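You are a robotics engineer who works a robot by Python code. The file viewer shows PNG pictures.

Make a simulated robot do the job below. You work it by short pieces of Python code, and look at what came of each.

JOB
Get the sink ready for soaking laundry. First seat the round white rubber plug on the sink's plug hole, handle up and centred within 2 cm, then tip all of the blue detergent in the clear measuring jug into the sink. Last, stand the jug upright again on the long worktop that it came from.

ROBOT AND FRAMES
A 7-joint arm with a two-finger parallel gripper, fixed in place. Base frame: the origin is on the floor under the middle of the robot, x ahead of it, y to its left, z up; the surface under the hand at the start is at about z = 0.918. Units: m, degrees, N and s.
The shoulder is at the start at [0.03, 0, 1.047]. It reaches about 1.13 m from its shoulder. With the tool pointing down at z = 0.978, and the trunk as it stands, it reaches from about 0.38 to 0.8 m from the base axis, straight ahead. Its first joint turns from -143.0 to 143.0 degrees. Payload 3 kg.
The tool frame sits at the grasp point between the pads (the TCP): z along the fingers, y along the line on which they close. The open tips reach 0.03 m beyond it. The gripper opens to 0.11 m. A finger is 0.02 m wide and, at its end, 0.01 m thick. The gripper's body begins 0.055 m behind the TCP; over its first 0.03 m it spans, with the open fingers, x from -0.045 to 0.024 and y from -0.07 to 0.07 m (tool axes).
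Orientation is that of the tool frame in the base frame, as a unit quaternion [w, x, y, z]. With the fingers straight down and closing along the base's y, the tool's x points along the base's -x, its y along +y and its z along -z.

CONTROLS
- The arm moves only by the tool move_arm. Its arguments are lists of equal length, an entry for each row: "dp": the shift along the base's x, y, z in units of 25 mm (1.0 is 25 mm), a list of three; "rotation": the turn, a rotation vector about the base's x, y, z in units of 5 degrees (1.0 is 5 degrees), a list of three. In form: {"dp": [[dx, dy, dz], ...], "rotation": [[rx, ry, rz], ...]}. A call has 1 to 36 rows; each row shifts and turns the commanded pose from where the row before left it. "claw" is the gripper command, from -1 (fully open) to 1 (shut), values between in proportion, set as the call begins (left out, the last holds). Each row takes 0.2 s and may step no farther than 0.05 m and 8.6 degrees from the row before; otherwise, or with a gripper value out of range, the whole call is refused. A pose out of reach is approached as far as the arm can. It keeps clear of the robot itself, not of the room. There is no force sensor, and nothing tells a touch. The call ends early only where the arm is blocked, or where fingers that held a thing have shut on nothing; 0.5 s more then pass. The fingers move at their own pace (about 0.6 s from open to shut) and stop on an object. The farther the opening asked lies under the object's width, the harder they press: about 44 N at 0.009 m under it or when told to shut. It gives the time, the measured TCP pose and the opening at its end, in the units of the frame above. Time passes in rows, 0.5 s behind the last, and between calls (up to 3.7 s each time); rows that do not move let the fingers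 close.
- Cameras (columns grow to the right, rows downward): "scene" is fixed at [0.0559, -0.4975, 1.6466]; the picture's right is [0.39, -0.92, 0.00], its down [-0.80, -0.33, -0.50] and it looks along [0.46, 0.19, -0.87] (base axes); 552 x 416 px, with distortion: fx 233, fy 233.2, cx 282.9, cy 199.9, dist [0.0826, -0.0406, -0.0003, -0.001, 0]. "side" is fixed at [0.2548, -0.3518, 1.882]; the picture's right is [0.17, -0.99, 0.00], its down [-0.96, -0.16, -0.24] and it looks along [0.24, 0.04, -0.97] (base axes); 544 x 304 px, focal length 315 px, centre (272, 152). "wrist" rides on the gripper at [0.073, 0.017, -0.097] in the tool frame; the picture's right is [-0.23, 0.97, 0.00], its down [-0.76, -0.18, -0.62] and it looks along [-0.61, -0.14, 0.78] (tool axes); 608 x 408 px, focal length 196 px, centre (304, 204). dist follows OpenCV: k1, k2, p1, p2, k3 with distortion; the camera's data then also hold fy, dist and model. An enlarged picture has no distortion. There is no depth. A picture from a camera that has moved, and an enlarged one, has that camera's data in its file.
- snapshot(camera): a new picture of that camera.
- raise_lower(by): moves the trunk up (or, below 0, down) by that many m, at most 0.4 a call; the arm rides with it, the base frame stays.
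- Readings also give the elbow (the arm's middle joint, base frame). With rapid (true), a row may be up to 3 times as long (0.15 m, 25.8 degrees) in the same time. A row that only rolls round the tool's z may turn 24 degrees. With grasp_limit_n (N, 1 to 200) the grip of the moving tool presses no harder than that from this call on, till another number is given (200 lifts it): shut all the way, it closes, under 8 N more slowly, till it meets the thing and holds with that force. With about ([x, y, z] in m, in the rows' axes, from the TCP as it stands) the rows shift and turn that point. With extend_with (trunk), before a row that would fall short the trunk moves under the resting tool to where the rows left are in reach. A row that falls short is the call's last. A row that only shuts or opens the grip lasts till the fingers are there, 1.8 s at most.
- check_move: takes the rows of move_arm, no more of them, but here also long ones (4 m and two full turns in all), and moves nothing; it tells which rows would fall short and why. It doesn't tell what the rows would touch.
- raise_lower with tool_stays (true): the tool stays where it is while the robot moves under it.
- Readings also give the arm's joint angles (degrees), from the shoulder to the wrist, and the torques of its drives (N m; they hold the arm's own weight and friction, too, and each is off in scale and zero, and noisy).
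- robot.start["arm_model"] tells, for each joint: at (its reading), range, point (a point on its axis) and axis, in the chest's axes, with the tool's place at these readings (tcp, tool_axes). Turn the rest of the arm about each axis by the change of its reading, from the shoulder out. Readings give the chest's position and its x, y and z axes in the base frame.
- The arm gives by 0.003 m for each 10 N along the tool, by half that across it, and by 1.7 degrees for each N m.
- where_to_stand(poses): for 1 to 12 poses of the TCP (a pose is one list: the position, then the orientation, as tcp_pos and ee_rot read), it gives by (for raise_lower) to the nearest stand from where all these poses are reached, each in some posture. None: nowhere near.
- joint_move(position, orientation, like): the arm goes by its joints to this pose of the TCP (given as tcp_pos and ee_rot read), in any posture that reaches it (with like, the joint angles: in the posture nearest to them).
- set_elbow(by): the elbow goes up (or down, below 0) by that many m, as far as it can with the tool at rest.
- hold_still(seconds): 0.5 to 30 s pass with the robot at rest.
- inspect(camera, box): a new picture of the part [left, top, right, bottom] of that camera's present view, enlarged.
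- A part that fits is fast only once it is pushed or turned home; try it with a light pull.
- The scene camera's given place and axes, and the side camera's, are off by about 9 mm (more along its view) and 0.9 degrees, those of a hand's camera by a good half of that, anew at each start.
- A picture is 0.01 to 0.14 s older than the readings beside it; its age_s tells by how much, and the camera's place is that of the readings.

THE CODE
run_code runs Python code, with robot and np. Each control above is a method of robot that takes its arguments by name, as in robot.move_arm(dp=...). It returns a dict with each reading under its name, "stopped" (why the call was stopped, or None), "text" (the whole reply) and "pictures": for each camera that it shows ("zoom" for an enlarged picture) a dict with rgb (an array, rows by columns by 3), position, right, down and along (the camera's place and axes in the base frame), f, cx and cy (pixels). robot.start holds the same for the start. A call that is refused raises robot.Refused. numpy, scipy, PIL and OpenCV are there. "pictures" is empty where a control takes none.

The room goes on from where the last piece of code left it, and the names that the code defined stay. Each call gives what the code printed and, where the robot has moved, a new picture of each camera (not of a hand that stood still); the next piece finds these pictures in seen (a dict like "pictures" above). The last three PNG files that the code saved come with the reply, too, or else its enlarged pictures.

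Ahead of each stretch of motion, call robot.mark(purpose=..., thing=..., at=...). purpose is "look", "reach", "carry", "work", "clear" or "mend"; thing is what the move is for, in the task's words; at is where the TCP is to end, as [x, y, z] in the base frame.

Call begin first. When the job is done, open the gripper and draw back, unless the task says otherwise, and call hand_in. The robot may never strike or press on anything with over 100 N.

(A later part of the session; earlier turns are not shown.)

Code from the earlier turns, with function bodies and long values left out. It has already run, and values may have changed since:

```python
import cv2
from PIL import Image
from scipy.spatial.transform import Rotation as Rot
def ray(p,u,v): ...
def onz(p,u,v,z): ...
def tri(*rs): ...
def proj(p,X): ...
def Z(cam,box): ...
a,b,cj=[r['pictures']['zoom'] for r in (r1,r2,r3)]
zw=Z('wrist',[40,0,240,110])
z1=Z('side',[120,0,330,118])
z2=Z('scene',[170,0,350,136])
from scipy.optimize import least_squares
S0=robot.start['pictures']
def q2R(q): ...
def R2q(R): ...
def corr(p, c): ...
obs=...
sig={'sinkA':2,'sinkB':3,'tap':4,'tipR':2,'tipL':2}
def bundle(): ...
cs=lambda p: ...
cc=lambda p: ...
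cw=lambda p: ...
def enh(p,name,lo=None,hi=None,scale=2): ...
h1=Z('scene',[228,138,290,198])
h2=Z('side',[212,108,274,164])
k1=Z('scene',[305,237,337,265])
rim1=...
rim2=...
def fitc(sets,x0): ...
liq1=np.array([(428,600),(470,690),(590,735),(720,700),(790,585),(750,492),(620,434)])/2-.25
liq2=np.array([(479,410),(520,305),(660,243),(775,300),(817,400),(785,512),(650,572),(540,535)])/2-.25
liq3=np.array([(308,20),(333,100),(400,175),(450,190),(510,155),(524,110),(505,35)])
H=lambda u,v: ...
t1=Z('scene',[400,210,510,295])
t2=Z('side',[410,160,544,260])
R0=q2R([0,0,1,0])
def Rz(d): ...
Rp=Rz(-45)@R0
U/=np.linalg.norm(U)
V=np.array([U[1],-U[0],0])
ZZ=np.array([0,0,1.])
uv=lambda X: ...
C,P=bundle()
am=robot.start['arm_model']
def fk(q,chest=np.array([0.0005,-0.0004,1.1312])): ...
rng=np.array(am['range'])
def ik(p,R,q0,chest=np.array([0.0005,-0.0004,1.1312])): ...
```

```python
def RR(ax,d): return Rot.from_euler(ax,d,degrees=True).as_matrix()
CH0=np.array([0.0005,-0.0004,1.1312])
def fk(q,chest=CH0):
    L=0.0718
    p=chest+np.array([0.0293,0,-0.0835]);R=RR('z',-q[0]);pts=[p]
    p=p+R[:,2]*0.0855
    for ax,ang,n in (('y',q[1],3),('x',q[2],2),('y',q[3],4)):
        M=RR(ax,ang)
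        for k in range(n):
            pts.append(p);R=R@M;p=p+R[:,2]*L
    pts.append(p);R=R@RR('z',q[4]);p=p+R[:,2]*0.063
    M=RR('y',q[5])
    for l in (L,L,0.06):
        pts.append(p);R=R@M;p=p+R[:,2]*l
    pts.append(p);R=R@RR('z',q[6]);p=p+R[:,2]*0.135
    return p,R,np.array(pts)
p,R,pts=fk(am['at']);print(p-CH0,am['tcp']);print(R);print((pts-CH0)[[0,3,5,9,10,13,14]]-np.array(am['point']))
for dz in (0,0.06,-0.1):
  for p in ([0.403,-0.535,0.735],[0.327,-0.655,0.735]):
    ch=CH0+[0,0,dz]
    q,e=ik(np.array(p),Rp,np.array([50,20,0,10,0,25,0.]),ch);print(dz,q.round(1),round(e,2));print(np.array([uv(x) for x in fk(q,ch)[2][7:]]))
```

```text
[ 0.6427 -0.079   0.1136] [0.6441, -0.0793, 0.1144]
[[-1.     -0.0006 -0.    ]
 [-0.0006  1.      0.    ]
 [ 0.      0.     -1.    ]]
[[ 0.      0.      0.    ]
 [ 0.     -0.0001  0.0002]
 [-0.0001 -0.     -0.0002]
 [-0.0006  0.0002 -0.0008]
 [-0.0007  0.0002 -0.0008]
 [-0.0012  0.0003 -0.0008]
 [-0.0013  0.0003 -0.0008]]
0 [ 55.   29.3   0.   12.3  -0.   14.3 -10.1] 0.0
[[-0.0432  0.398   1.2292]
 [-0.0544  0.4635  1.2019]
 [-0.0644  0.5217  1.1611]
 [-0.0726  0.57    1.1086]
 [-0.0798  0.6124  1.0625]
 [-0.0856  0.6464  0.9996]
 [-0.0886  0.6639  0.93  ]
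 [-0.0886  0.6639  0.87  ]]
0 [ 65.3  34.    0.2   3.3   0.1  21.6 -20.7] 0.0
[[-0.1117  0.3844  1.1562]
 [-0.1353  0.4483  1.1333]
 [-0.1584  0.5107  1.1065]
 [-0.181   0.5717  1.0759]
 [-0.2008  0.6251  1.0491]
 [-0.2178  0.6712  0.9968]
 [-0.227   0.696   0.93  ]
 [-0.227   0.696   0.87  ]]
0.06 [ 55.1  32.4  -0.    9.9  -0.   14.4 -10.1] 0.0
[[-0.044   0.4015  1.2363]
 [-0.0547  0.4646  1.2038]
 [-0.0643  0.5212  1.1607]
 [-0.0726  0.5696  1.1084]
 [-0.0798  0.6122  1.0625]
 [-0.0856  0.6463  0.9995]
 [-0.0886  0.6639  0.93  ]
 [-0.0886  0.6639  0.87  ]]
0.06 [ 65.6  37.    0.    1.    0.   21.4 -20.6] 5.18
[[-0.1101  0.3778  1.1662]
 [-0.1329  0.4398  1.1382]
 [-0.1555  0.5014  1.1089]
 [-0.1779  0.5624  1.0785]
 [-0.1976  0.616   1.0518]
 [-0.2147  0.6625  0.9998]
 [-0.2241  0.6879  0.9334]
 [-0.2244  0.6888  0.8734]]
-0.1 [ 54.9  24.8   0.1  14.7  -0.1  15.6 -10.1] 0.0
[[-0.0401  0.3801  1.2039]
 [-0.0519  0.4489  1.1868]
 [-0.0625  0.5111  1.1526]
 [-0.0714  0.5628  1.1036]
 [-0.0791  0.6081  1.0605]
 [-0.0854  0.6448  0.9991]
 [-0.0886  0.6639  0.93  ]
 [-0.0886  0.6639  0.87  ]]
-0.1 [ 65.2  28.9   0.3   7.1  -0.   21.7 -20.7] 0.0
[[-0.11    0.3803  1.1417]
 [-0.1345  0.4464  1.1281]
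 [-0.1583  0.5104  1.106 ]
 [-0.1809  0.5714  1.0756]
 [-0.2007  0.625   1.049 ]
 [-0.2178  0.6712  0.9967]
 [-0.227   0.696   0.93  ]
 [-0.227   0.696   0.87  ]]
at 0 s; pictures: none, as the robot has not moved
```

```python
W=lambda u,v,z:U*u+V*v+ZZ*z
def bez(ps,t):
    ps=[np.array(p,float) for p in ps]
    while len(ps)>1: ps=[(1-t)*x+t*y for x,y in zip(ps[:-1],ps[1:])]
    return ps[0]
def slerp(Ra,Rb,t): return Rot.from_rotvec(Rot.from_matrix(Rb@Ra.T).as_rotvec()*t).as_matrix()@Ra
ss=lambda t:(lambda x:x*x*(3-2*x))(min(1,max(0,t)))
def sample(f,vmax=0.04,wmax=7,ramp=2):
    ts=np.linspace(0,1,401);po=[f(t) for t in ts]
    d=[max(np.linalg.norm(b_[0]-a_[0])/vmax,np.degrees(Rot.from_matrix(b_[1]@a_[1].T).magnitude())/wmax) for a_,b_ in zip(po[:-1],po[1:])]
    cum=np.concatenate([[0],np.cumsum(d)])
    n=1
    while True:
        w=np.array([min(1,(i+1)/(ramp+1),(n-i)/(ramp+1)) for i in range(n)])
        if w.sum()>=cum[-1]:break
        n+=1
    return [f(t) for t in np.interp(np.cumsum(w)/w.sum()*cum[-1],cum,ts)]
cmd=[np.array(robot.start['tcp_pos']),q2R(robot.start['ee_rot'])]
def rows(poses,frm=None):
    p,R=frm or cmd;dp=[];ro=[]
    for p2,R2 in poses:
        dp.append(((p2-p)/0.025).tolist());ro.append((np.degrees(Rot.from_matrix(R2@R.T).as_rotvec())/5).tolist());p,R=p2,R2
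    return dict(dp=dp,rotation=ro)
def go(poses,**kw):
    global cmd,last
    r=robot.move_arm(**rows(poses),**kw);last=r
    cmd=[poses[-1][0].copy(),poses[-1][1].copy()]
    print('stopped',r['stopped'],'t',r['t'],'tcp',r['tcp_pos'],'err',np.array(r['tcp_pos'])-cmd[0],'rot err',np.degrees(Rot.from_matrix(q2R(r['ee_rot'])@cmd[1].T).as_rotvec()).round(2),'w',r['width'])
    print(' q',r['joint angles'],'tau',r['joint torques'],'chest',r['chest position'])
    return r
Rp=Rz(-45.4)@R0
p0,Rs=cmd
f=lambda t:(bez([p0,W(0.0,0.57,1.23),W(-0.088,0.655,1.13),W(-0.088,0.666,0.82)],t),slerp(Rs,Rp,min(1,t/0.7)))
path=sample(f,0.045)
print(len(path));print(np.array([uv(p) for p,_ in path]))
ck=robot.check_move(**rows(path));print(ck['text'])
```

```text
20
[[ 0.389   0.5121  1.242 ]
 [ 0.3604  0.5166  1.2408]
 [ 0.3177  0.5239  1.2382]
 [ 0.2752  0.5317  1.2344]
 [ 0.2329  0.5403  1.2293]
 [ 0.1911  0.5496  1.2224]
 [ 0.1499  0.5598  1.2132]
 [ 0.1097  0.5708  1.2011]
 [ 0.0711  0.5827  1.1853]
 [ 0.0349  0.5952  1.1649]
 [ 0.0024  0.608   1.1392]
 [-0.025   0.6205  1.108 ]
 [-0.0466  0.6319  1.0722]
 [-0.0625  0.6417  1.033 ]
 [-0.0736  0.6497  0.9918]
 [-0.0808  0.6559  0.9495]
 [-0.0852  0.6606  0.9066]
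 [-0.0874  0.6639  0.8634]
 [-0.0879  0.6654  0.8345]
 [-0.088   0.666   0.82  ]]
every row is in reach
at 0 s; pictures: scene, wrist, side
```

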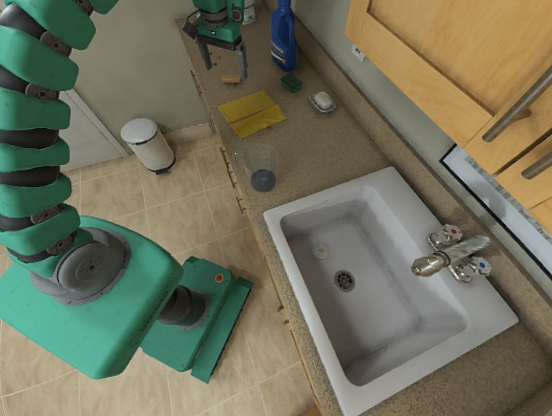

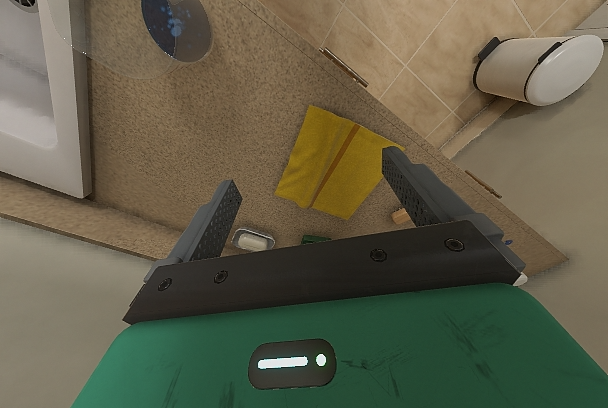

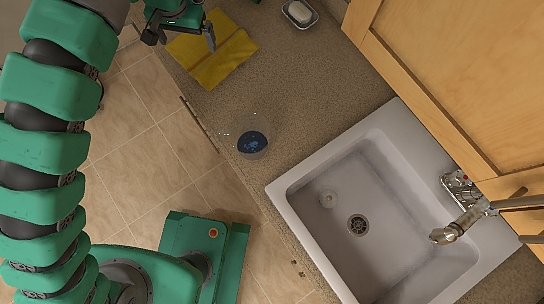

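```python
robot.mark(purpose='reach',thing='round white rubber plug',at=[0.405,-0.536,0.735])
r=go(path,claw=0.05)
w1=Z('wrist',[100,60,440,290])
```

```text
stopped None t 4.7 tcp [0.4046, -0.5364, 0.8199] err [-0.0003 -0.0004 -0.0001] rot err [0.15 0.06 0.01] w 0.0521
 q [28.8, 26.3, 19.9, 11.5, -8.9, 17.7, -17.2] tau [-1.77, -25.7, -2.96, -3.3, 0.15, -0.34, -0.02] chest [0.0004, -0.0005, 1.1313]
at 5 s; pictures: scene, wrist, side, 024_zoom.png
```

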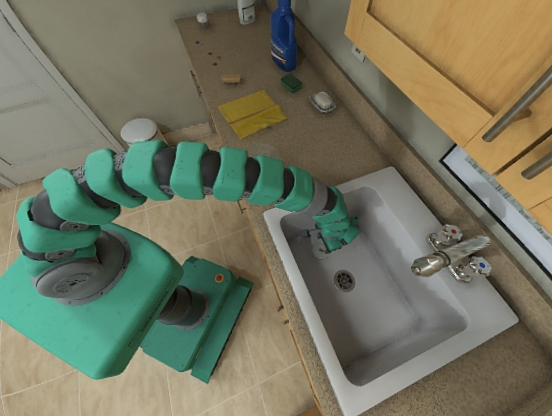

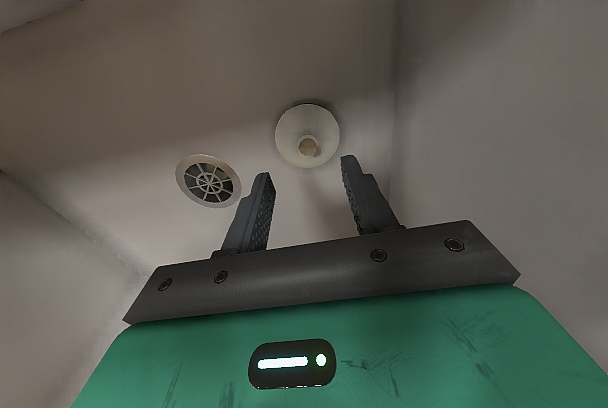

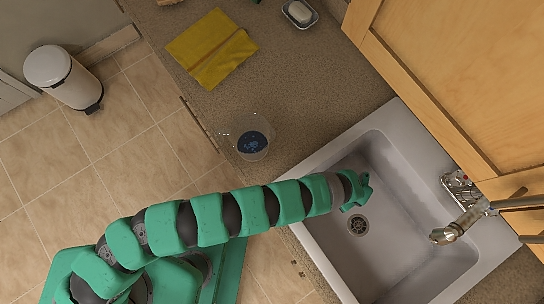

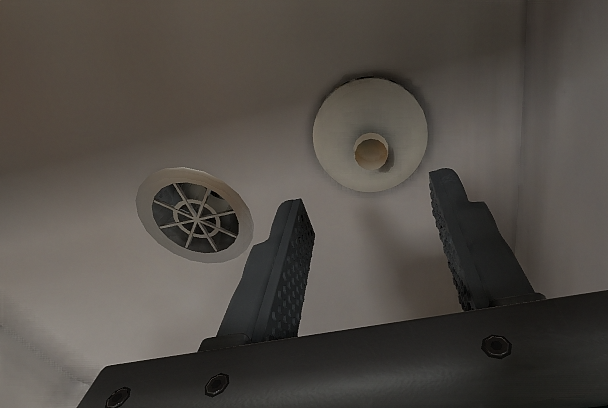

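```python
w2=Z('wrist',[250,95,370,175]); w3=Z('wrist',[150,140,270,220])
enh(w2,'w2.png',10,150);enh(w3,'w3.png',10,150)
obs['knob'].append(('wrist',w1,371,153.5));obs['drain'].append(('wrist',w1,196.5,219.5))
C,P=bundle()
print(np.array([uv(x) for x in fk(r['joint angles'])[2][5:]]),fk(r['joint angles'])[0])
```

```text
cost 10.626848811119022
side [-0.0015 -0.0001 -0.0014] [ 0.2088  0.122  -0.1962]
scene [ 0.0055 -0.0075 -0.0012] [-0.0334  0.7133 -0.1724]
wrist [-0.0022  0.0016  0.0004] [-0.479   0.1213 -0.2607]
C1 [0.7984 0.1166 0.9206] [0.0031 0.0028 0.0026] [array([-0.5, -0.3]), array([0.7, 0.1]), array([-0.1, -0.3])]
C2 [ 0.9882 -0.0273  0.9223] [0.004  0.0028 0.0025] [array([0.9, 0.1]), array([-0.2,  0.6]), array([0.9, 0.3])]
C3 [ 0.8521 -0.2065  0.9207] [0.0031 0.0024 0.0022] [array([-0.4, -0.3]), array([-0. ,  0.4]), array([-0.3,  0.2])]
C4 [ 0.6631 -0.0733  0.9189] [0.0024 0.0019 0.002 ] [array([-0.6,  0.9]), array([-0.1, -0.3]), array([-0.4,  0.5])]
bub [ 0.5119 -0.2542  0.9329] [0.002  0.0017 0.0024] [array([-0. ,  0.5]), array([ 0.1, -0.4]), array([0.1, 0.1])]
bub2 [ 0.5324 -0.245   0.9327] [0.0021 0.0017 0.0023] [array([ 0. , -0.1]), array([-0.1,  0.1]), array([-0.,  0.])]
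knob [ 0.4102 -0.5414  0.7226] [0.0023 0.0025 0.0055] [array([0.2, 0. ]), array([ 0. , -0.1]), array([-0. , -0.1])]
drain [ 0.3327 -0.6617  0.698 ] [0.0022 0.0028 0.0032] [array([ 0.4, -0.4]), array([-0.1, -0. ]), array([-0.2, -0.3])]
sinkA [ 0.3736 -0.3116  0.9416] [0.0057 0.0042 0.0173] [array([ 0.4, -0.2]), array([-0.4,  0.1])]
sinkB [ 0.7399 -0.6782  0.9435] [0.0193 0.0099 0.027 ] [array([ 1.2, -0.2]), array([-1.3,  0.1])]
tipR [ 0.643  -0.141   1.2112] [0.0023 0.002  0.0023] [array([-0.2, -1.3]), array([-0.1,  0.3])]
tipL [ 0.6433 -0.0203  1.2105] [0.0022 0.0021 0.0022] [array([ 1. , -1.1]), array([-1.1, -0.3])]
tapbtn [ 0.2964 -0.7274  1.1275] [0.0025 0.0036 0.0049] [array([ 0.2, -0. ]), array([-0.3,  0. ])]
taptop [ 0.3233 -0.7544  1.1601] [0.0027 0.0039 0.0048] [array([ 0.1, -0. ]), array([-0.2,  0. ])]
red [ 0.4884 -0.8498  1.0326] [0.0035 0.0044 0.0051] [array([-0.1,  0. ]), array([ 0.1, -0. ])]
blue [ 0.4164 -0.9188  1.0346] [0.0034 0.0051 0.0055] [array([-0., -0.]), array([0., 0.])]
tapend [ 0.3082 -0.7291  1.0952] [0.0043 0.0055 0.0105] [array([-0.1,  0. ]), array([ 0.2, -0. ])]
cab [ 0.6232 -0.4126  1.3934] [0.0045 0.0025 0.0037] [array([ 0.1, -0. ]), array([-0.,  0.])]
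cabh [ 0.3431 -0.6438  1.4463] [0.0034 0.0046 0.0057] [array([-0.2, -0. ]), array([0.1, 0. ])]
[[ 0.062   0.2443  1.268 ]
 [ 0.0334  0.3094  1.2786]
 [ 0.0062  0.3757  1.275 ]
 [-0.0186  0.4407  1.2572]
 [-0.0399  0.5018  1.2261]
 [-0.0569  0.5565  1.1828]
 [-0.0718  0.6045  1.1448]
 [-0.0841  0.644   1.0861]
 [-0.0905  0.6646  1.0176]
 [-0.0905  0.6644  0.9576]] [ 0.4018 -0.5362  0.8226]
at 5 s; pictures: w2.png, w3.png
```

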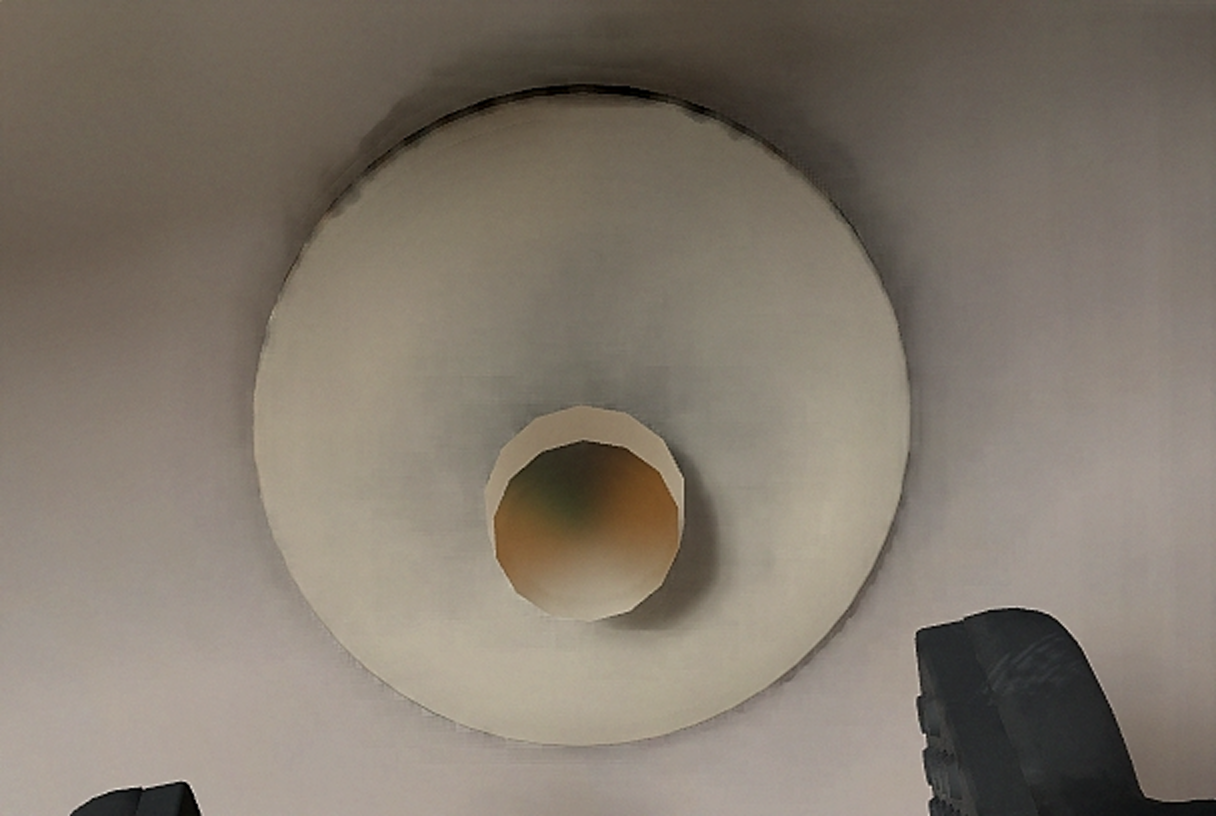

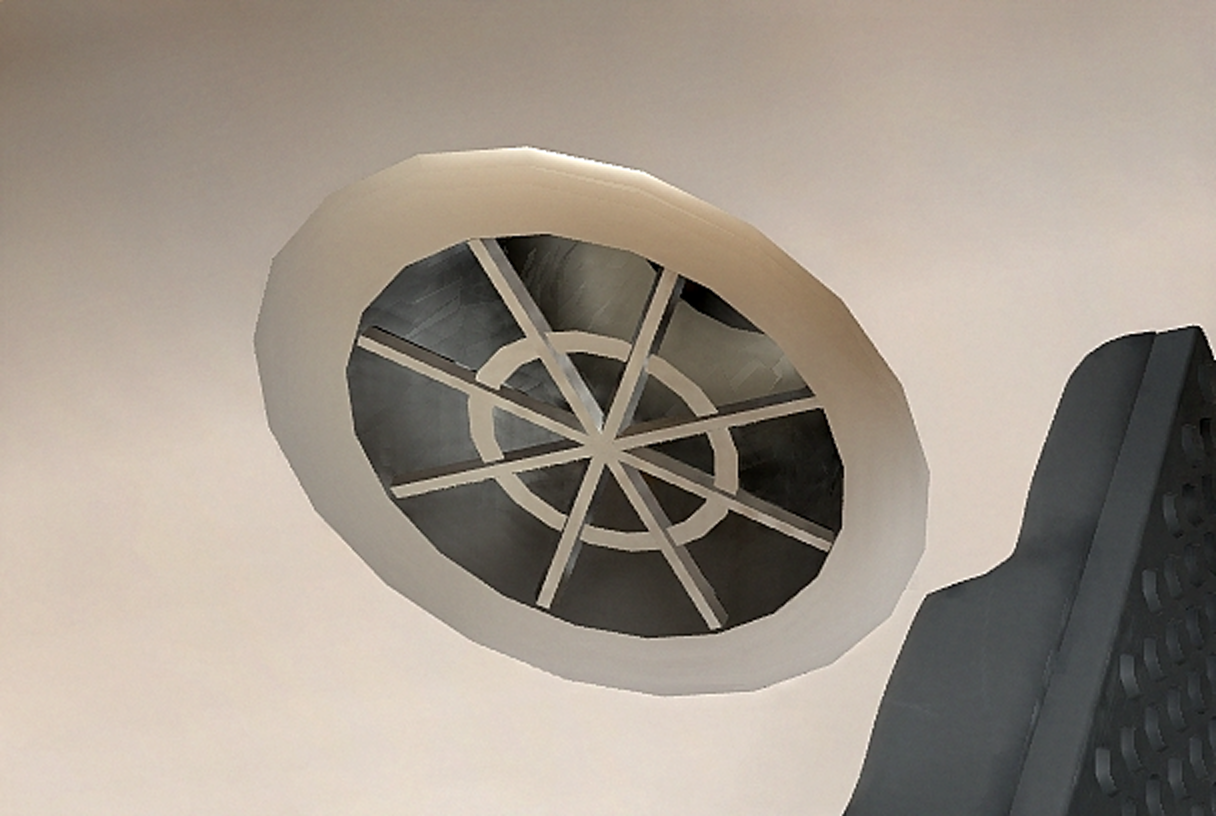

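```python
Rn=q2R(r['ee_rot']);pn=np.array(r['tcp_pos'])
for lab,pp,y,px in (('R',w2,0.026,H(917,630)),('L',w3,-0.026,H(1198,327))):
    X=pn+Rn@[0.01,y,0.03];print(lab,px,proj(pp,X),proj(cw(pp),X), Rn.T@(onz(cw(pp),*px,X[2])-pn),Rn.T@(onz(pp,*px,X[2])-pn))
dw=np.array([H(*x) for x in [(254,420),(910,410),(580,745),(580,93),(350,655),(815,650),(335,205),(830,198)]])
dk=np.array([H(*x) for x in [(336,400),(540,204),(772,430),(570,630),(700,265),(715,572),(410,560),(400,252)]])
da=np.array([(173,109),(246,109),(210,72),(210,146)])
print(fitc([(cw(w2),dw),(cc(k1),dk),(cs(a),da)],[0.41,-0.54,0.70,0.036]))
kw_=np.array([H(*x) for x in [(494,525),(680,525),(586,440),(586,621),(520,470),(652,470),(520,592),(655,592)]])
kk=np.array([H(*x) for x in [(513,368),(631,375),(570,314),(577,427)]])
print(fitc([(cw(w2),kw_),(cc(k1),kk)],[0.41,-0.54,0.72,0.01]))
for z in (0.70,0.705): 
    X=np.array([onz(cw(w2),u,v,z) for u,v in dw]);so=least_squares(lambda x:np.hypot(*(X[:,:2]-x[:2]).T)-x[2],[0.41,-0.54,.03]);print(z,so.x)
for z in (0.715,0.72,0.725,0.73,0.735): print(z,onz(cw(w2),*H(587,531),z),onz(cw(w2),*H(585,502),z))
dr=np.array([H(*x) for x in [(254,340),(272,258),(417,155),(527,147),(645,171),(840,297),(929,472),(893,616),(757,689),(570,680),(385,583),(270,425)]])
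X=np.array([onz(cw(w3),u,v,0.699) for u,v in dr]);so=least_squares(lambda x:np.hypot(*(X[:,:2]-x[:2]).T)-x[2],[0.33,-0.66,.04]);print(so.x)
```

```text
R (458.25, 314.75) [[440.6916 317.9881]] [[456.8754 297.8682]] [0.0075 0.0259 0.03  ] [0.0099 0.0284 0.03  ]
L (598.75, 163.25) [[587.8269 165.7504]] [[601.2422 144.9048]] [ 0.0072 -0.0273  0.03  ] [ 0.01   -0.0243  0.03  ]
(array([ 0.41  , -0.5412,  0.7043,  0.0358]), np.float64(0.0012083457500398354))
(array([ 0.4101, -0.5411,  0.7257,  0.0094]), np.float64(0.00027203402209732136))
0.7 [ 0.4107 -0.5423  0.0364]
0.705 [ 0.4096 -0.5408  0.0356]
0.715 [ 0.4125 -0.5445  0.715 ] [ 0.4106 -0.5419  0.715 ]
0.72 [ 0.4113 -0.5428  0.72  ] [ 0.4094 -0.5403  0.72  ]
0.725 [ 0.4101 -0.5411  0.725 ] [ 0.4083 -0.5386  0.725 ]
0.73 [ 0.4089 -0.5394  0.73  ] [ 0.4071 -0.537   0.73  ]
0.735 [ 0.4077 -0.5376  0.735 ] [ 0.406  -0.5353  0.735 ]
[ 0.3331 -0.6614  0.0422]
at 5 s; pictures: none, as the robot has not moved
```

```python
pg=np.array([0.4096,-0.5399,0.741])
p0,Rs=cmd
path=sample(lambda t:(bez([p0,pg+[0,0,0.04],pg],t),Rp),0.025)
r=go(path)
w4=Z('wrist',[220,120,400,240]);enh(w4,'w4.png',5,140);
```

```text
stopped None t 7.0 tcp [0.4079, -0.5385, 0.7441] err [-0.0017  0.0014  0.0031] rot err [0.   0.   0.01] w 0.0521
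 q [30.6, 30.3, 17.4, 9.6, 0.7, 17.0, -20.4] tau [-1.63, -25.12, -1.59, -3.46, 0.08, -0.41, -0.03] chest [0.0003, -0.0005, 1.1313]
at 7 s; pictures: scene, wrist, side, w4.png
```

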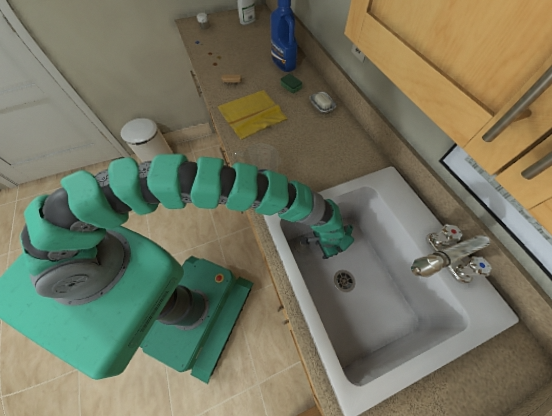

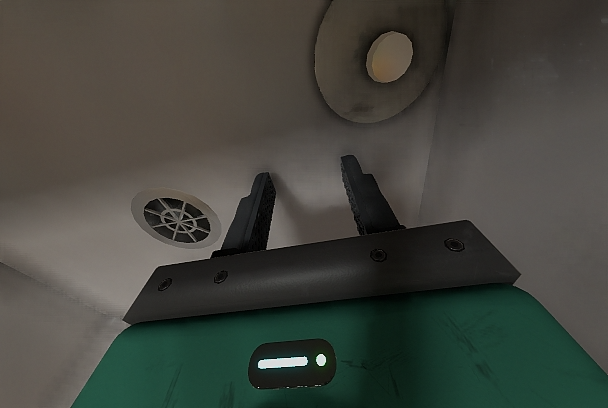

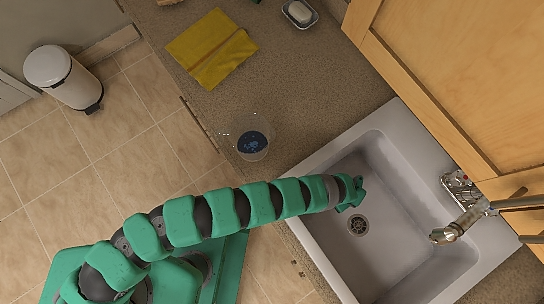

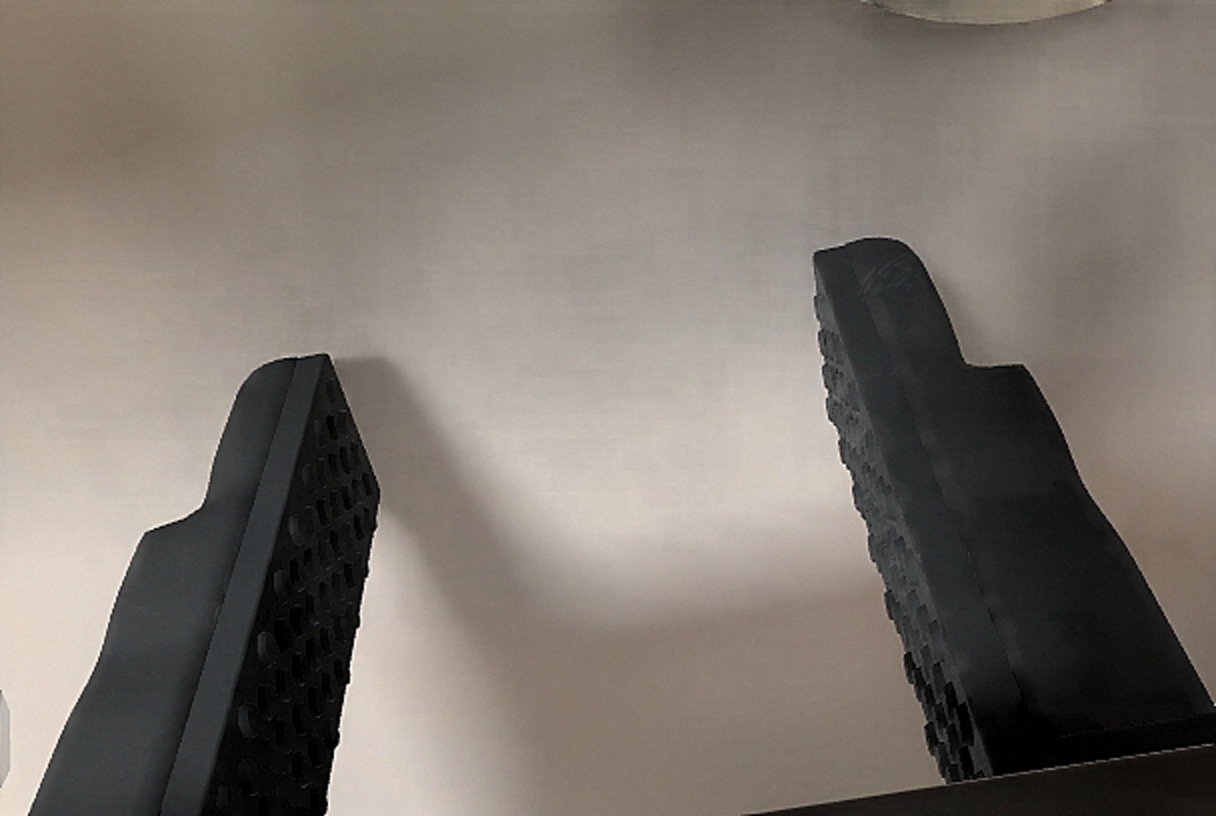

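```python
s2=dict(seen)
w5=Z('wrist',[280,0,480,134]);enh(w5,'w5.png',5,140)
w6=Z('wrist',[115,175,235,255]);enh(w6,'w6.png',5,140)
c5=Z('scene',[280,215,370,295]);enh(c5,'c5.png',5,160);
```

```text
at 7 s; pictures: w5.png, w6.png, c5.png
```

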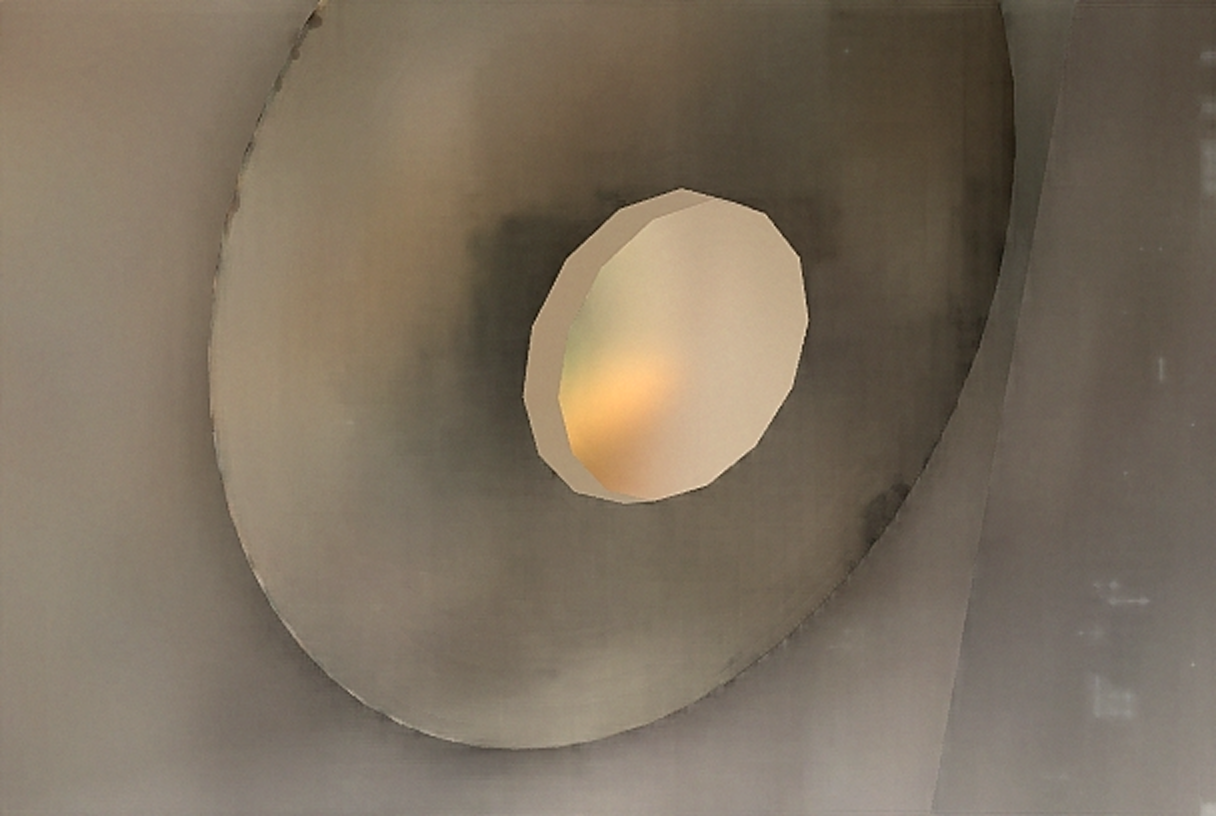

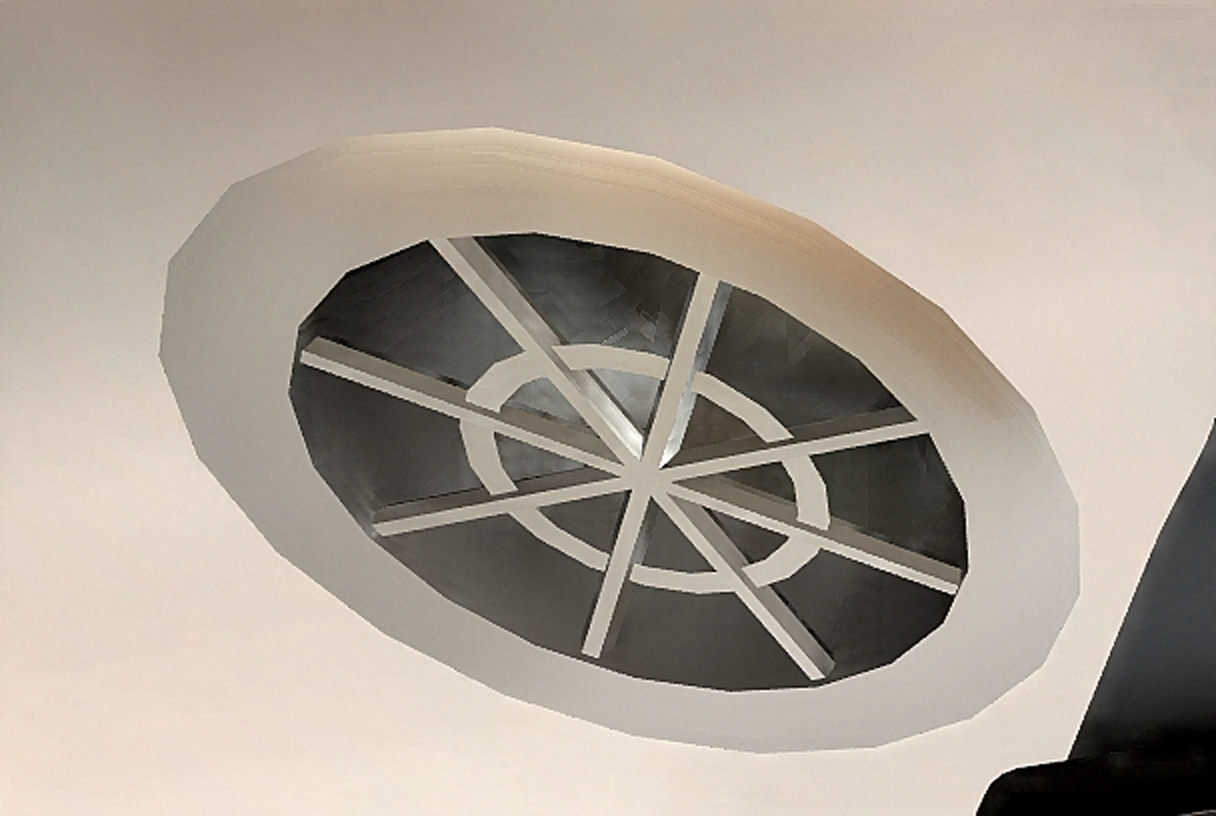

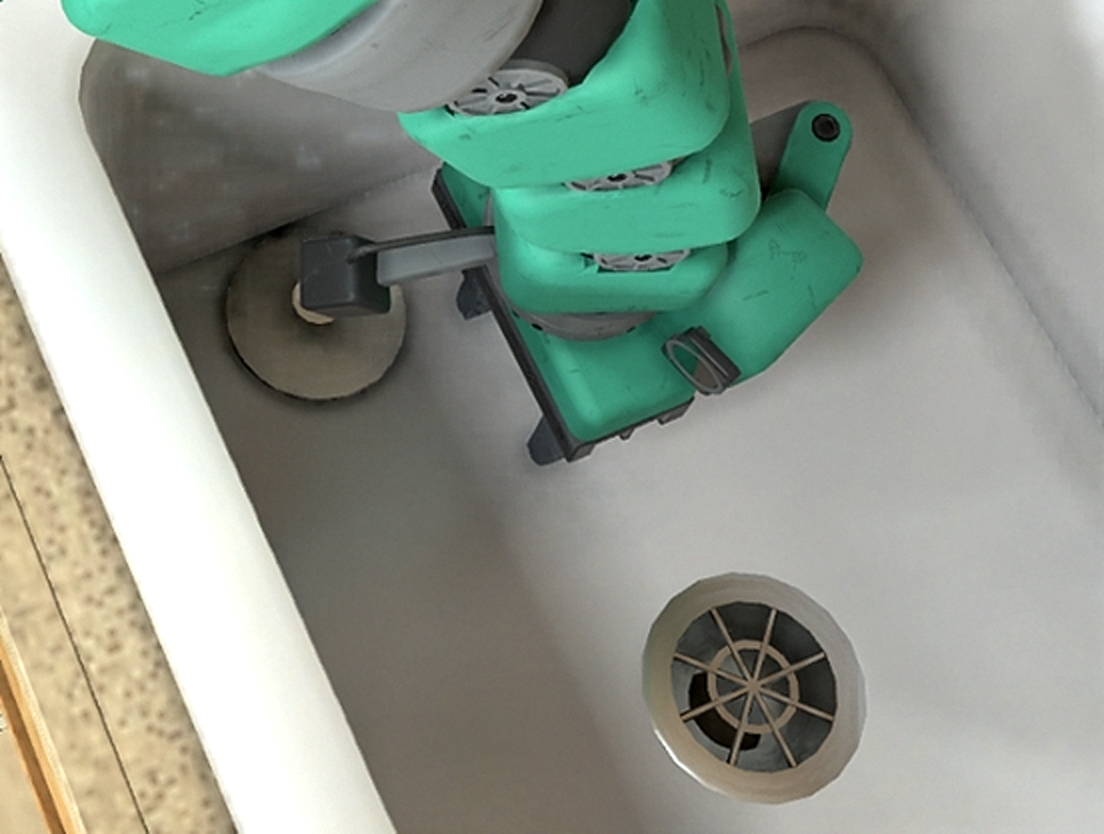

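```python
obs['drain']=[('side',a,322,210),('scene',b,325,293),('wrist',w3,*H(603,446)),('wrist',w6,*H(647,477))]
obs['dv1']=[('wrist',w3,*H(527,147)),('wrist',w6,*H(493,128))]
obs['dv2']=[('wrist',w3,*H(393,492)),('wrist',w6,*H(376,529)),('scene',c5,*H(833,717))]
obs['dv3']=[('wrist',w3,*H(542,607)),('wrist',w6,*H(590,656)),('scene',c5,*H(822,655))]
obs['knob2']=[('wrist',w5,*H(680,357)),('scene',c5,*H(319,295))];sig['knob2']=3
C,P=bundle()
print('wrist-only drain',tri(ray(cw(w3),*H(603,446)),ray(cw(w6),*H(647,477))),tri(ray(w3,*H(603,446)),ray(w6,*H(647,477))))
d5=np.array([H(*x) for x in [(317,0),(250,140),(210,340),(230,510),(300,645),(400,722),(520,749),(640,728),(760,658),(880,535),(970,370),(1012,200),(1000,5)]])
dc5=np.array([H(*x) for x in [(227,315),(245,365),(315,400),(380,375),(405,322),(245,260),(290,231)]])
print('disc',fitc([(cw(w5),d5),(cc(c5),dc5)],[0.37,-0.47,0.71,0.036]))
def fit3(sets,x0,rfix=None):
    def res(x):
        n=np.array([x[4],x[5],1.]);n/=np.linalg.norm(n);r_=[]
        for p,pts in sets:
            for u,v in pts:
                o,d=ray(p,u,v);X=o+d*((x[:3]-o)@n)/(d@n);r_.append(np.linalg.norm(X-x[:3])-x[3])
        if rfix:r_.append((x[3]-rfix)*10)
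        return np.array(r_)
    so=least_squares(res,list(x0)+[0,0]);return so.x,np.abs(so.fun).max()
print('disc3',fit3([(cw(w5),d5)],[0.37,-0.47,0.71,0.036],0.0357))
print('disc3 old',fit3([(cw(w2),dw)],[0.41,-0.54,0.71,0.036],0.0357))
k5=np.array([H(*x) for x in [(713,197),(765,213),(800,258),(808,320),(793,388),(756,446),(707,485),(653,500),(603,489),(571,453),(559,397),(569,331),(602,268),(654,220)]])
print('knob3',fit3([(cw(w5),k5)],[0.37,-0.47,0.73,0.0094],0.0094))
print('knob3 old',fit3([(cw(w2),kw_)],[0.41,-0.54,0.73,0.0094],0.0094))
for px in [(1078,0),(1012,350),(932,810)]: print('wall foot',uv(onz(cw(w5),*H(*px),0.705)))
for px in [(160,273),(250,240),(400,180)]: print('wall foot sc',uv(onz(cc(c5),*H(*px),0.705)))
```

```text
cost 391.9595983132623
side [-0.0002  0.0021 -0.0028] [ 0.2337  0.1997 -0.3388]
scene [ 0.0054 -0.0078 -0.0093] [-0.3312  0.7033  0.4855]
wrist [0.0021 0.0052 0.0004] [ 0.1736 -0.4088 -0.9821]
C1 [0.7944 0.1134 0.9226] [0.0029 0.0027 0.0026] [array([-0.6,  0.2]), array([-1.2,  1.5]), array([-0.6,  1.3])]
C2 [ 0.9888 -0.0285  0.9186] [0.0037 0.0028 0.0025] [array([1.4, 0.7]), array([-2.6,  1.3]), array([0.1, 2.4])]
C3 [ 0.853  -0.2088  0.9173] [0.0029 0.0023 0.0021] [array([ 0.2, -0.2]), array([-1.2, -0. ]), array([-0.8,  0.5])]
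C4 [ 0.6615 -0.0753  0.919 ] [0.0023 0.0019 0.002 ] [array([-0.9,  0.7]), array([-0.8,  0.2]), array([-1. ,  1.2])]
bub [ 0.5096 -0.2572  0.9342] [0.0019 0.0015 0.0022] [array([-0.2,  1.3]), array([ 2.3, -1.9]), array([ 1., -1.])]
bub2 [ 0.5303 -0.2479  0.9336] [0.002  0.0016 0.0022] [array([-0.1,  0.5]), array([ 1.7, -1.2]), array([ 0.7, -0.9])]
knob [ 0.4133 -0.5469  0.7028] [0.0022 0.002  0.004 ] [array([-1.2, -1.4]), array([ 5.2, -4.1]), array([-3.2, -4.4])]
drain [ 0.3331 -0.6672  0.6949] [0.0021 0.0019 0.0022] [array([ 1.1, -1. ]), array([  7.8, -10.9]), array([-3.3,  0.7]), array([ 0.1, -3.6])]
sinkA [ 0.3714 -0.3132  0.9399] [0.0057 0.0041 0.0176] [array([-0.4,  0.2]), array([ 0.4, -0.1])]
sinkB [ 0.7516 -0.6893  0.9216] [0.0204 0.0104 0.0289] [array([ 1.4, -0.2]), array([-1.5,  0.1])]
tipR [ 0.6427 -0.143   1.2116] [0.0022 0.002  0.0023] [array([ 0.2, -2.8]), array([-1.6,  1.5])]
tipL [ 0.6429 -0.0222  1.2114] [0.0022 0.0021 0.0022] [array([ 1.2, -3.1]), array([-2.5,  1.8])]
tapbtn [ 0.2965 -0.7388  1.1107] [0.0025 0.0029 0.0049] [array([ 0.8, -0.1]), array([-1.3,  0.2])]
taptop [ 0.3242 -0.767   1.1444] [0.0027 0.0032 0.0048] [array([ 0.1, -0. ]), array([-0.2,  0. ])]
red [ 0.4953 -0.8684  1.0083] [0.0035 0.0036 0.005 ] [array([-0.3,  0. ]), array([ 0.6, -0. ])]
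blue [ 0.4221 -0.9429  1.0059] [0.0034 0.0042 0.0055] [array([-0.4, -0. ]), array([0.6, 0. ])]
tapend [ 0.3085 -0.7407  1.0769] [0.0044 0.0053 0.011 ] [array([ 0.6, -0.1]), array([-1.1,  0.2])]
cab [ 0.6221 -0.416   1.3948] [0.0045 0.0024 0.0037] [array([-1. ,  0.1]), array([ 0.9, -0.2])]
cabh [ 0.3423 -0.6478  1.446 ] [0.0034 0.0044 0.0058] [array([-2.9, -0. ]), array([1.2, 0. ])]
dv1 [ 0.3151 -0.6251  0.6997] [0.002  0.0019 0.0024] [array([-0.9, -1. ]), array([0.6, 0.7])]
dv2 [ 0.3127 -0.6858  0.6996] [0.0021 0.0019 0.0022] [array([-0.8,  2. ]), array([2.3, 2.4]), array([-12.6,  10. ])]
dv3 [ 0.3365 -0.6835  0.7076] [0.0021 0.0019 0.0022] [array([ 4.2, -5.1]), array([-1.3,  4.4]), array([0.2, 6.9])]
knob2 [ 0.4136 -0.4552  0.7034] [0.0067 0.0035 0.0211] [array([-2.7, -0.6]), array([ -2. , -11.8])]
wrist-only drain (array([ 0.3344, -0.6629,  0.6991]), [np.float64(5.2401998171303386e-05), np.float64(5.240199817133493e-05)]) (array([ 0.3318, -0.6572,  0.6961]), [np.float64(0.0005658363376152949), np.float64(0.0005658363376153211)])
disc (array([ 0.3444, -0.4662,  0.8452,  0.0291]), np.float64(0.003452858628540525))
disc3 (array([ 0.3358, -0.4804,  0.8453,  0.0357,  0.0553,  0.0263]), np.float64(2.0873719419611803e-12))
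disc3 old (array([ 0.4113, -0.5407,  0.7053,  0.0357,  0.0178,  0.0042]), np.float64(0.0001916750648112142))
knob3 (array([ 0.3643, -0.4794,  0.8375,  0.0094, -0.7602, -0.1852]), np.float64(6.3889865620225805e-15))
knob3 old (array([ 0.4123, -0.5415,  0.7248,  0.0094, -0.0455, -0.0134]), np.float64(0.0001358257814897939))
wall foot [0.0048 0.5976 0.705 ]
wall foot [0.0046 0.6207 0.705 ]
wall foot [0.0049 0.6637 0.705 ]
wall foot sc [-0.002   0.5558  0.705 ]
wall foot sc [-0.0032  0.5954  0.705 ]
wall foot sc [-0.0032  0.6635  0.705 ]
at 7 s; pictures: none, as the robot has not moved
```

```python
obs['dv2']=obs['dv2'][:2];obs['dv3']=obs['dv3'][:2];del obs['knob2']
C,P=bundle()
def fit3(sets,x0,rfix=None,flat=False):
    def res(x):
        n=np.array([x[4],x[5],1.]);n/=np.linalg.norm(n);r_=[]
        for p,pts in sets:
            for u,v in pts:
                o,d=ray(p,u,v);L=((x[:3]-o)@n)/(d@n);X=o+d*L;r_.append((np.linalg.norm(X-x[:3])-x[3])/L*p['f'])
        if rfix:r_.append((x[3]-rfix)*1e5)
        if flat:r_+=[x[4]*1e4,x[5]*1e4]
        return np.array(r_)
    so=least_squares(res,list(x0)+[0,0]);return so.x,np.abs(so.fun).max()
print('disc',fit3([(cw(w5),d5),(cc(c5),dc5)],[0.41,-0.455,0.71,0.036]))
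print('disc3',fit3([(cw(w5),d5)],[0.41,-0.455,0.71,0.036],0.0357))
print('disc3 old',fit3([(cw(w2),dw)],[0.41,-0.54,0.71,0.036],0.0357))
print('knob3',fit3([(cw(w5),k5)],[0.41,-0.455,0.73,0.0094],0.0094))
print('knob3 old',fit3([(cw(w2),kw_)],[0.41,-0.54,0.73,0.0094],0.0094))
for px in [(1078,0),(1012,350),(932,810)]: print('wall foot',uv(onz(cw(w5),*H(*px),0.705)))
for px in [(160,273),(250,240),(400,180)]: print('wall foot sc',uv(onz(cc(c5),*H(*px),0.705)))
pn=np.array(r['tcp_pos']);Rn=q2R(r['ee_rot'])
print('tips in scene',proj(cc(c5),[pn+Rn@[0.008,y,0.03] for y in(-0.033,0.033)])*2)
print(fk(r['joint angles'])[0]); print(np.array([uv(x) for x in fk(r['joint angles'])[2][5:]]))
```

```text
cost 23.936515399016695
side [-0.0008 -0.0008  0.0027] [ 0.0678  0.1638 -0.3584]
scene [ 0.0063 -0.0106  0.0012] [-0.2854  0.7011 -0.2801]
wrist [-0.0003  0.0055  0.0011] [ 0.3401 -0.395  -0.668 ]
C1 [0.7937 0.1129 0.9206] [0.0029 0.0027 0.0026] [array([-0.4, -0.4]), array([0.6, 0.2]), array([-0. , -0.3])]
C2 [ 0.9817 -0.0298  0.9221] [0.0037 0.0027 0.0025] [array([1.1, 0.7]), array([-0.4,  0.9]), array([1.1, 1.1])]
C3 [ 0.8478 -0.208   0.9211] [0.0029 0.0023 0.0021] [array([-0.3, -0.3]), array([-0. ,  0.5]), array([-0.2,  0.2])]
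C4 [ 0.66   -0.0757  0.9192] [0.0023 0.0018 0.002 ] [array([-0.7,  0.7]), array([-0.2, -0.2]), array([-0.5,  0.5])]
bub [ 0.5089 -0.2566  0.9366] [0.0019 0.0016 0.0022] [array([0.1, 0.9]), array([ 0.2, -0.8]), array([0.2, 0. ])]
bub2 [ 0.5294 -0.2474  0.936 ] [0.002  0.0016 0.0022] [array([0.2, 0.1]), array([ 0. , -0.2]), array([ 0.1, -0.1])]
knob [ 0.41   -0.5423  0.7231] [0.0022 0.0021 0.0043] [array([-0.2, -0.7]), array([ 0.2, -0.3]), array([-0.6, -0.3])]
drain [ 0.3324 -0.6625  0.6989] [0.0021 0.002  0.0022] [array([ 0.1, -0.5]), array([-0.1,  0.4]), array([-0.1, -0.4]), array([0.1, 0.3])]
sinkA [ 0.3723 -0.3135  0.9448] [0.0056 0.0041 0.0173] [array([ 0.3, -0.2]), array([-0.4,  0.1])]
sinkB [ 0.7374 -0.6769  0.9451] [0.0192 0.0098 0.0271] [array([ 1.2, -0.2]), array([-1.3,  0.1])]
tipR [ 0.6414 -0.1423  1.21  ] [0.0022 0.002  0.0023] [array([-0.5, -2.2]), array([-0.2,  0.3])]
tipL [ 0.6417 -0.022   1.2089] [0.0022 0.0021 0.0022] [array([ 0.6, -2.1]), array([-1.2, -0.2])]
tapbtn [ 0.2972 -0.726   1.1302] [0.0025 0.0031 0.0049] [array([ 0.2, -0. ]), array([-0.3,  0. ])]
taptop [ 0.324  -0.7526  1.1626] [0.0026 0.0033 0.0048] [array([ 0.1, -0. ]), array([-0.2,  0. ])]
red [ 0.4881 -0.8477  1.0351] [0.0034 0.0037 0.005 ] [array([-0.1,  0. ]), array([ 0.2, -0. ])]
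blue [ 0.4167 -0.9166  1.0372] [0.0033 0.0043 0.0054] [array([-0.1, -0. ]), array([0.2, 0. ])]
tapend [ 0.3089 -0.7278  1.0979] [0.0042 0.0051 0.0105] [array([-0.1,  0. ]), array([ 0.1, -0. ])]
cab [ 0.621  -0.4124  1.3929] [0.0044 0.0024 0.0036] [array([ 0.1, -0. ]), array([-0.1,  0. ])]
cabh [ 0.3438 -0.6418  1.447 ] [0.0034 0.0044 0.0056] [array([-0.1, -0. ]), array([0., 0.])]
dv1 [ 0.3134 -0.6251  0.6995] [0.002  0.0019 0.0024] [array([-0.8, -0.9]), array([0.6, 0.7])]
dv2 [ 0.3107 -0.6839  0.6999] [0.0021 0.0021 0.0023] [array([-0.8, -0.8]), array([0.6, 0.6])]
dv3 [ 0.3324 -0.6931  0.6995] [0.0021 0.0022 0.0023] [array([-0.6, -0.4]), array([0.4, 0.3])]
disc (array([ 0.405 , -0.4605,  0.7043,  0.0355, -0.0088, -0.0042]), np.float64(1.176589091335822))
disc3 (array([ 0.4051, -0.4602,  0.7045,  0.0357,  0.0195,  0.0144]), np.float64(0.6371899353822658))
disc3 old (array([ 0.4096, -0.5417,  0.7046,  0.0357,  0.0163,  0.0005]), np.float64(0.8122084101510015))
knob3 (array([ 0.4051, -0.4605,  0.7274,  0.0094, -0.7676, -0.3679]), np.float64(0.5948472873463381))
knob3 old (array([ 0.4107, -0.5427,  0.724 ,  0.0094, -0.048 , -0.0164]), np.float64(0.6465759492426914))
wall foot [0.0029 0.5977 0.705 ]
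wall foot [0.0025 0.6208 0.705 ]
wall foot [0.0026 0.6637 0.705 ]
wall foot sc [0.0025 0.5609 0.705 ]
wall foot sc [0.0019 0.6002 0.705 ]
wall foot sc [0.0029 0.6679 0.705 ]
tips in scene [[525.5682 455.2962]
 [450.3125 302.1765]]
[ 0.4052 -0.5389  0.7461]
[[ 0.0613  0.2578  1.2282]
 [ 0.0367  0.3253  1.2273]
 [ 0.0125  0.3916  1.2144]
 [-0.0108  0.455   1.1899]
 [-0.0325  0.5136  1.1545]
 [-0.0519  0.5658  1.1092]
 [-0.0689  0.6116  1.0695]
 [-0.0829  0.6491  1.0098]
 [-0.0901  0.6686  0.9411]
 [-0.09    0.6685  0.8811]]
at 7 s; pictures: none, as the robot has not moved
```

```python
print(r['text']);print(rows(path,[p0,Rs]))
sn=robot.snapshot(camera='wrist');print(sn['text'])
def grav(q):
    p,R,pts=fk(q);allp=np.vstack([pts,p]);mid=(allp[1:]+allp[:-1])/2
    ax2=RR('z',-q[0])[:,1]
    out=[]
    for js,ax in (((1,2,3),ax2),((6,7,8,9),(RR('z',-q[0])@RR('y',3*q[1])@RR('x',2*q[2]))[:,1])):
        out.append(np.mean([sum(np.cross(m-pts[j],[0,0,-9.8])@ax for m in mid[j:]) for j in js]))
    return np.array(out)
for q,t in (([-1.3,13.7,5.6,10.8,-8.4,31.6,-6.9],(-26.44,-7.0)),([28.8,26.3,19.9,11.5,-8.9,17.7,-17.2],(-25.7,-3.3)),(r['joint angles'],(-25.12,-3.46))): print(grav(q),np.array(t)/grav(q))
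s5=Z('side',[290,140,400,240]);enh(s5,'s5.png',5,180);
```

```text
t: 7.0
tcp_pos: [0.4079, -0.5385, 0.7441]
ee_rot: [0.0, 0.386, 0.923, 0.0]
width: 0.0521
joint angles: [30.6, 30.3, 17.4, 9.6, 0.7, 17.0, -20.4]
joint torques: [-1.63, -25.12, -1.59, -3.46, 0.08, -0.41, -0.03]
elbow: [0.3374, -0.3903, 1.155]
joints allow a turn about the tool's z of: [200.0, -180.0]
trunk travel left (down, up): [-0.425, 0.065]
chest position: [0.0003, -0.0005, 1.1313]
chest axes: [[1.0, 0.0001, -0.0004], [-0.0001, 1.0, 0.0], [0.0004, 0.0, 1.0]]
{'dp': [[0.02998785200045706, -0.02479933837924886, -0.261489050818704], [0.05209051032108114, -0.043077783356419985, -0.5243875241464213], [0.05842425843926913, -0.04831566310818047, -0.789429707371383], [0.0348681153105912, -0.028835216014169163, -0.7917710395466182], [0.010269936621993825, -0.008493026890303845, -0.5285590384586891], [0.001278366516916929, -0.0010571828827599106, -0.26436363965818277]], 'rotation': [[7.983260485710629e-19, 4.899220521808383e-18, -6.280318818591265e-18], [0.0, 0.0, 0.0], [0.0, 0.0, 0.0], [0.0, 0.0, 0.0], [0.0, 0.0, 0.0], [0.0, 0.0, 0.0]]}
taken
[41.175  16.4236] [-0.6421 -0.4262]
[43.9219 14.239 ] [-0.5851 -0.2318]
[45.2306 13.9706] [-0.5554 -0.2477]
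at 7 s; pictures: s5.png
```

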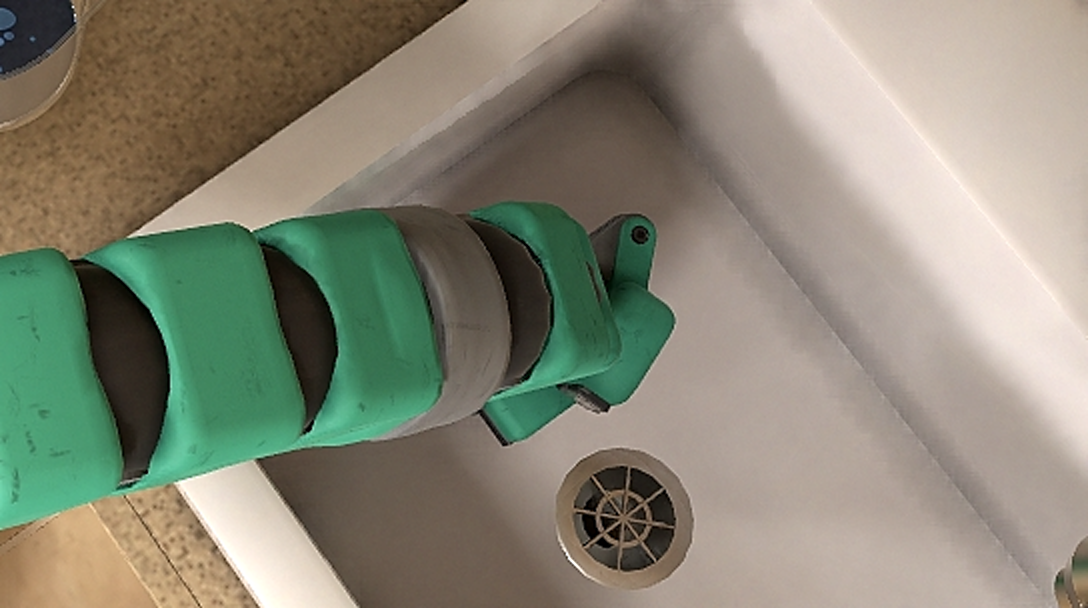

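```python
print(r['pictures'].keys())
for nm,p in (('reply',r['pictures']['wrist']),('w4',w4),('seen',s2['wrist']),('w5',w5),('now',sn['pictures']['wrist']),('w1',w1),('w2',w2)): print(nm,p['position'],p['along'],p['age_s'])
print(pn+Rn@[0.073,0.017,-0.097])
Image.fromarray(np.vstack([r['pictures']['wrist']['rgb'],sn['pictures']['wrist']['rgb']])).save('cmp.png')
```

```text
dict_keys([])
Traceback (most recent call last):
  File "code20", line 2, in <module>
    for nm,p in (('reply',r['pictures']['wrist']),('w4',w4),('seen',s2['wrist']),('w5',w5),('now',sn['pictures']['wrist']),('w1',w1),('w2',w2)): print(nm,p['position'],p['along'],p['age_s'])
                          ~~~~~~~~~~~~~^^^^^^^^^
KeyError: 'wrist'
at 7 s; pictures: none, as the robot has not moved
```

```python
for nm,p in (('w4',w4),('seen',s2['wrist']),('w5',w5),('now',sn['pictures']['wrist']),('w1',w1),('w2',w2)): print(nm,p['position'],p['along'],p['age_s'])
print(pn+Rn@[0.073,0.017,-0.097])
Rs0=q2R(robot.start['ee_rot']);print(Rs0.T@(S0['wrist']['position']-robot.start['tcp_pos']),Rn.T@(w4['position']-pn))
c6=Z('scene',[312,248,338,268]);enh(c6,'c6.png',5,130)
w7=Z('wrist',[235,150,325,210]);enh(w7,'w7.png',5,140)
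enh(sn['pictures']['wrist'],'wn.png',5,140);
```

```text
w4 [ 0.3673 -0.4745  0.8403] [ 0.3254 -0.5284 -0.7841] 0.05
seen [ 0.3673 -0.4745  0.8403] [ 0.3254 -0.5284 -0.7841] 0.05
w5 [ 0.3673 -0.4745  0.8403] [ 0.3254 -0.5284 -0.7841] 0.05
now [ 0.3673 -0.4745  0.8403] [ 0.3254 -0.5284 -0.7841] 0.05
w1 [ 0.3654 -0.4727  0.9167] [ 0.3261 -0.5276 -0.7844] 0.049
w2 [ 0.3654 -0.4727  0.9167] [ 0.3261 -0.5276 -0.7844] 0.049
[ 0.3687 -0.4746  0.8411]
[ 0.0736  0.0189 -0.0963] [ 0.0741  0.016  -0.0962]
at 7 s; pictures: c6.png, w7.png, wn.png
```

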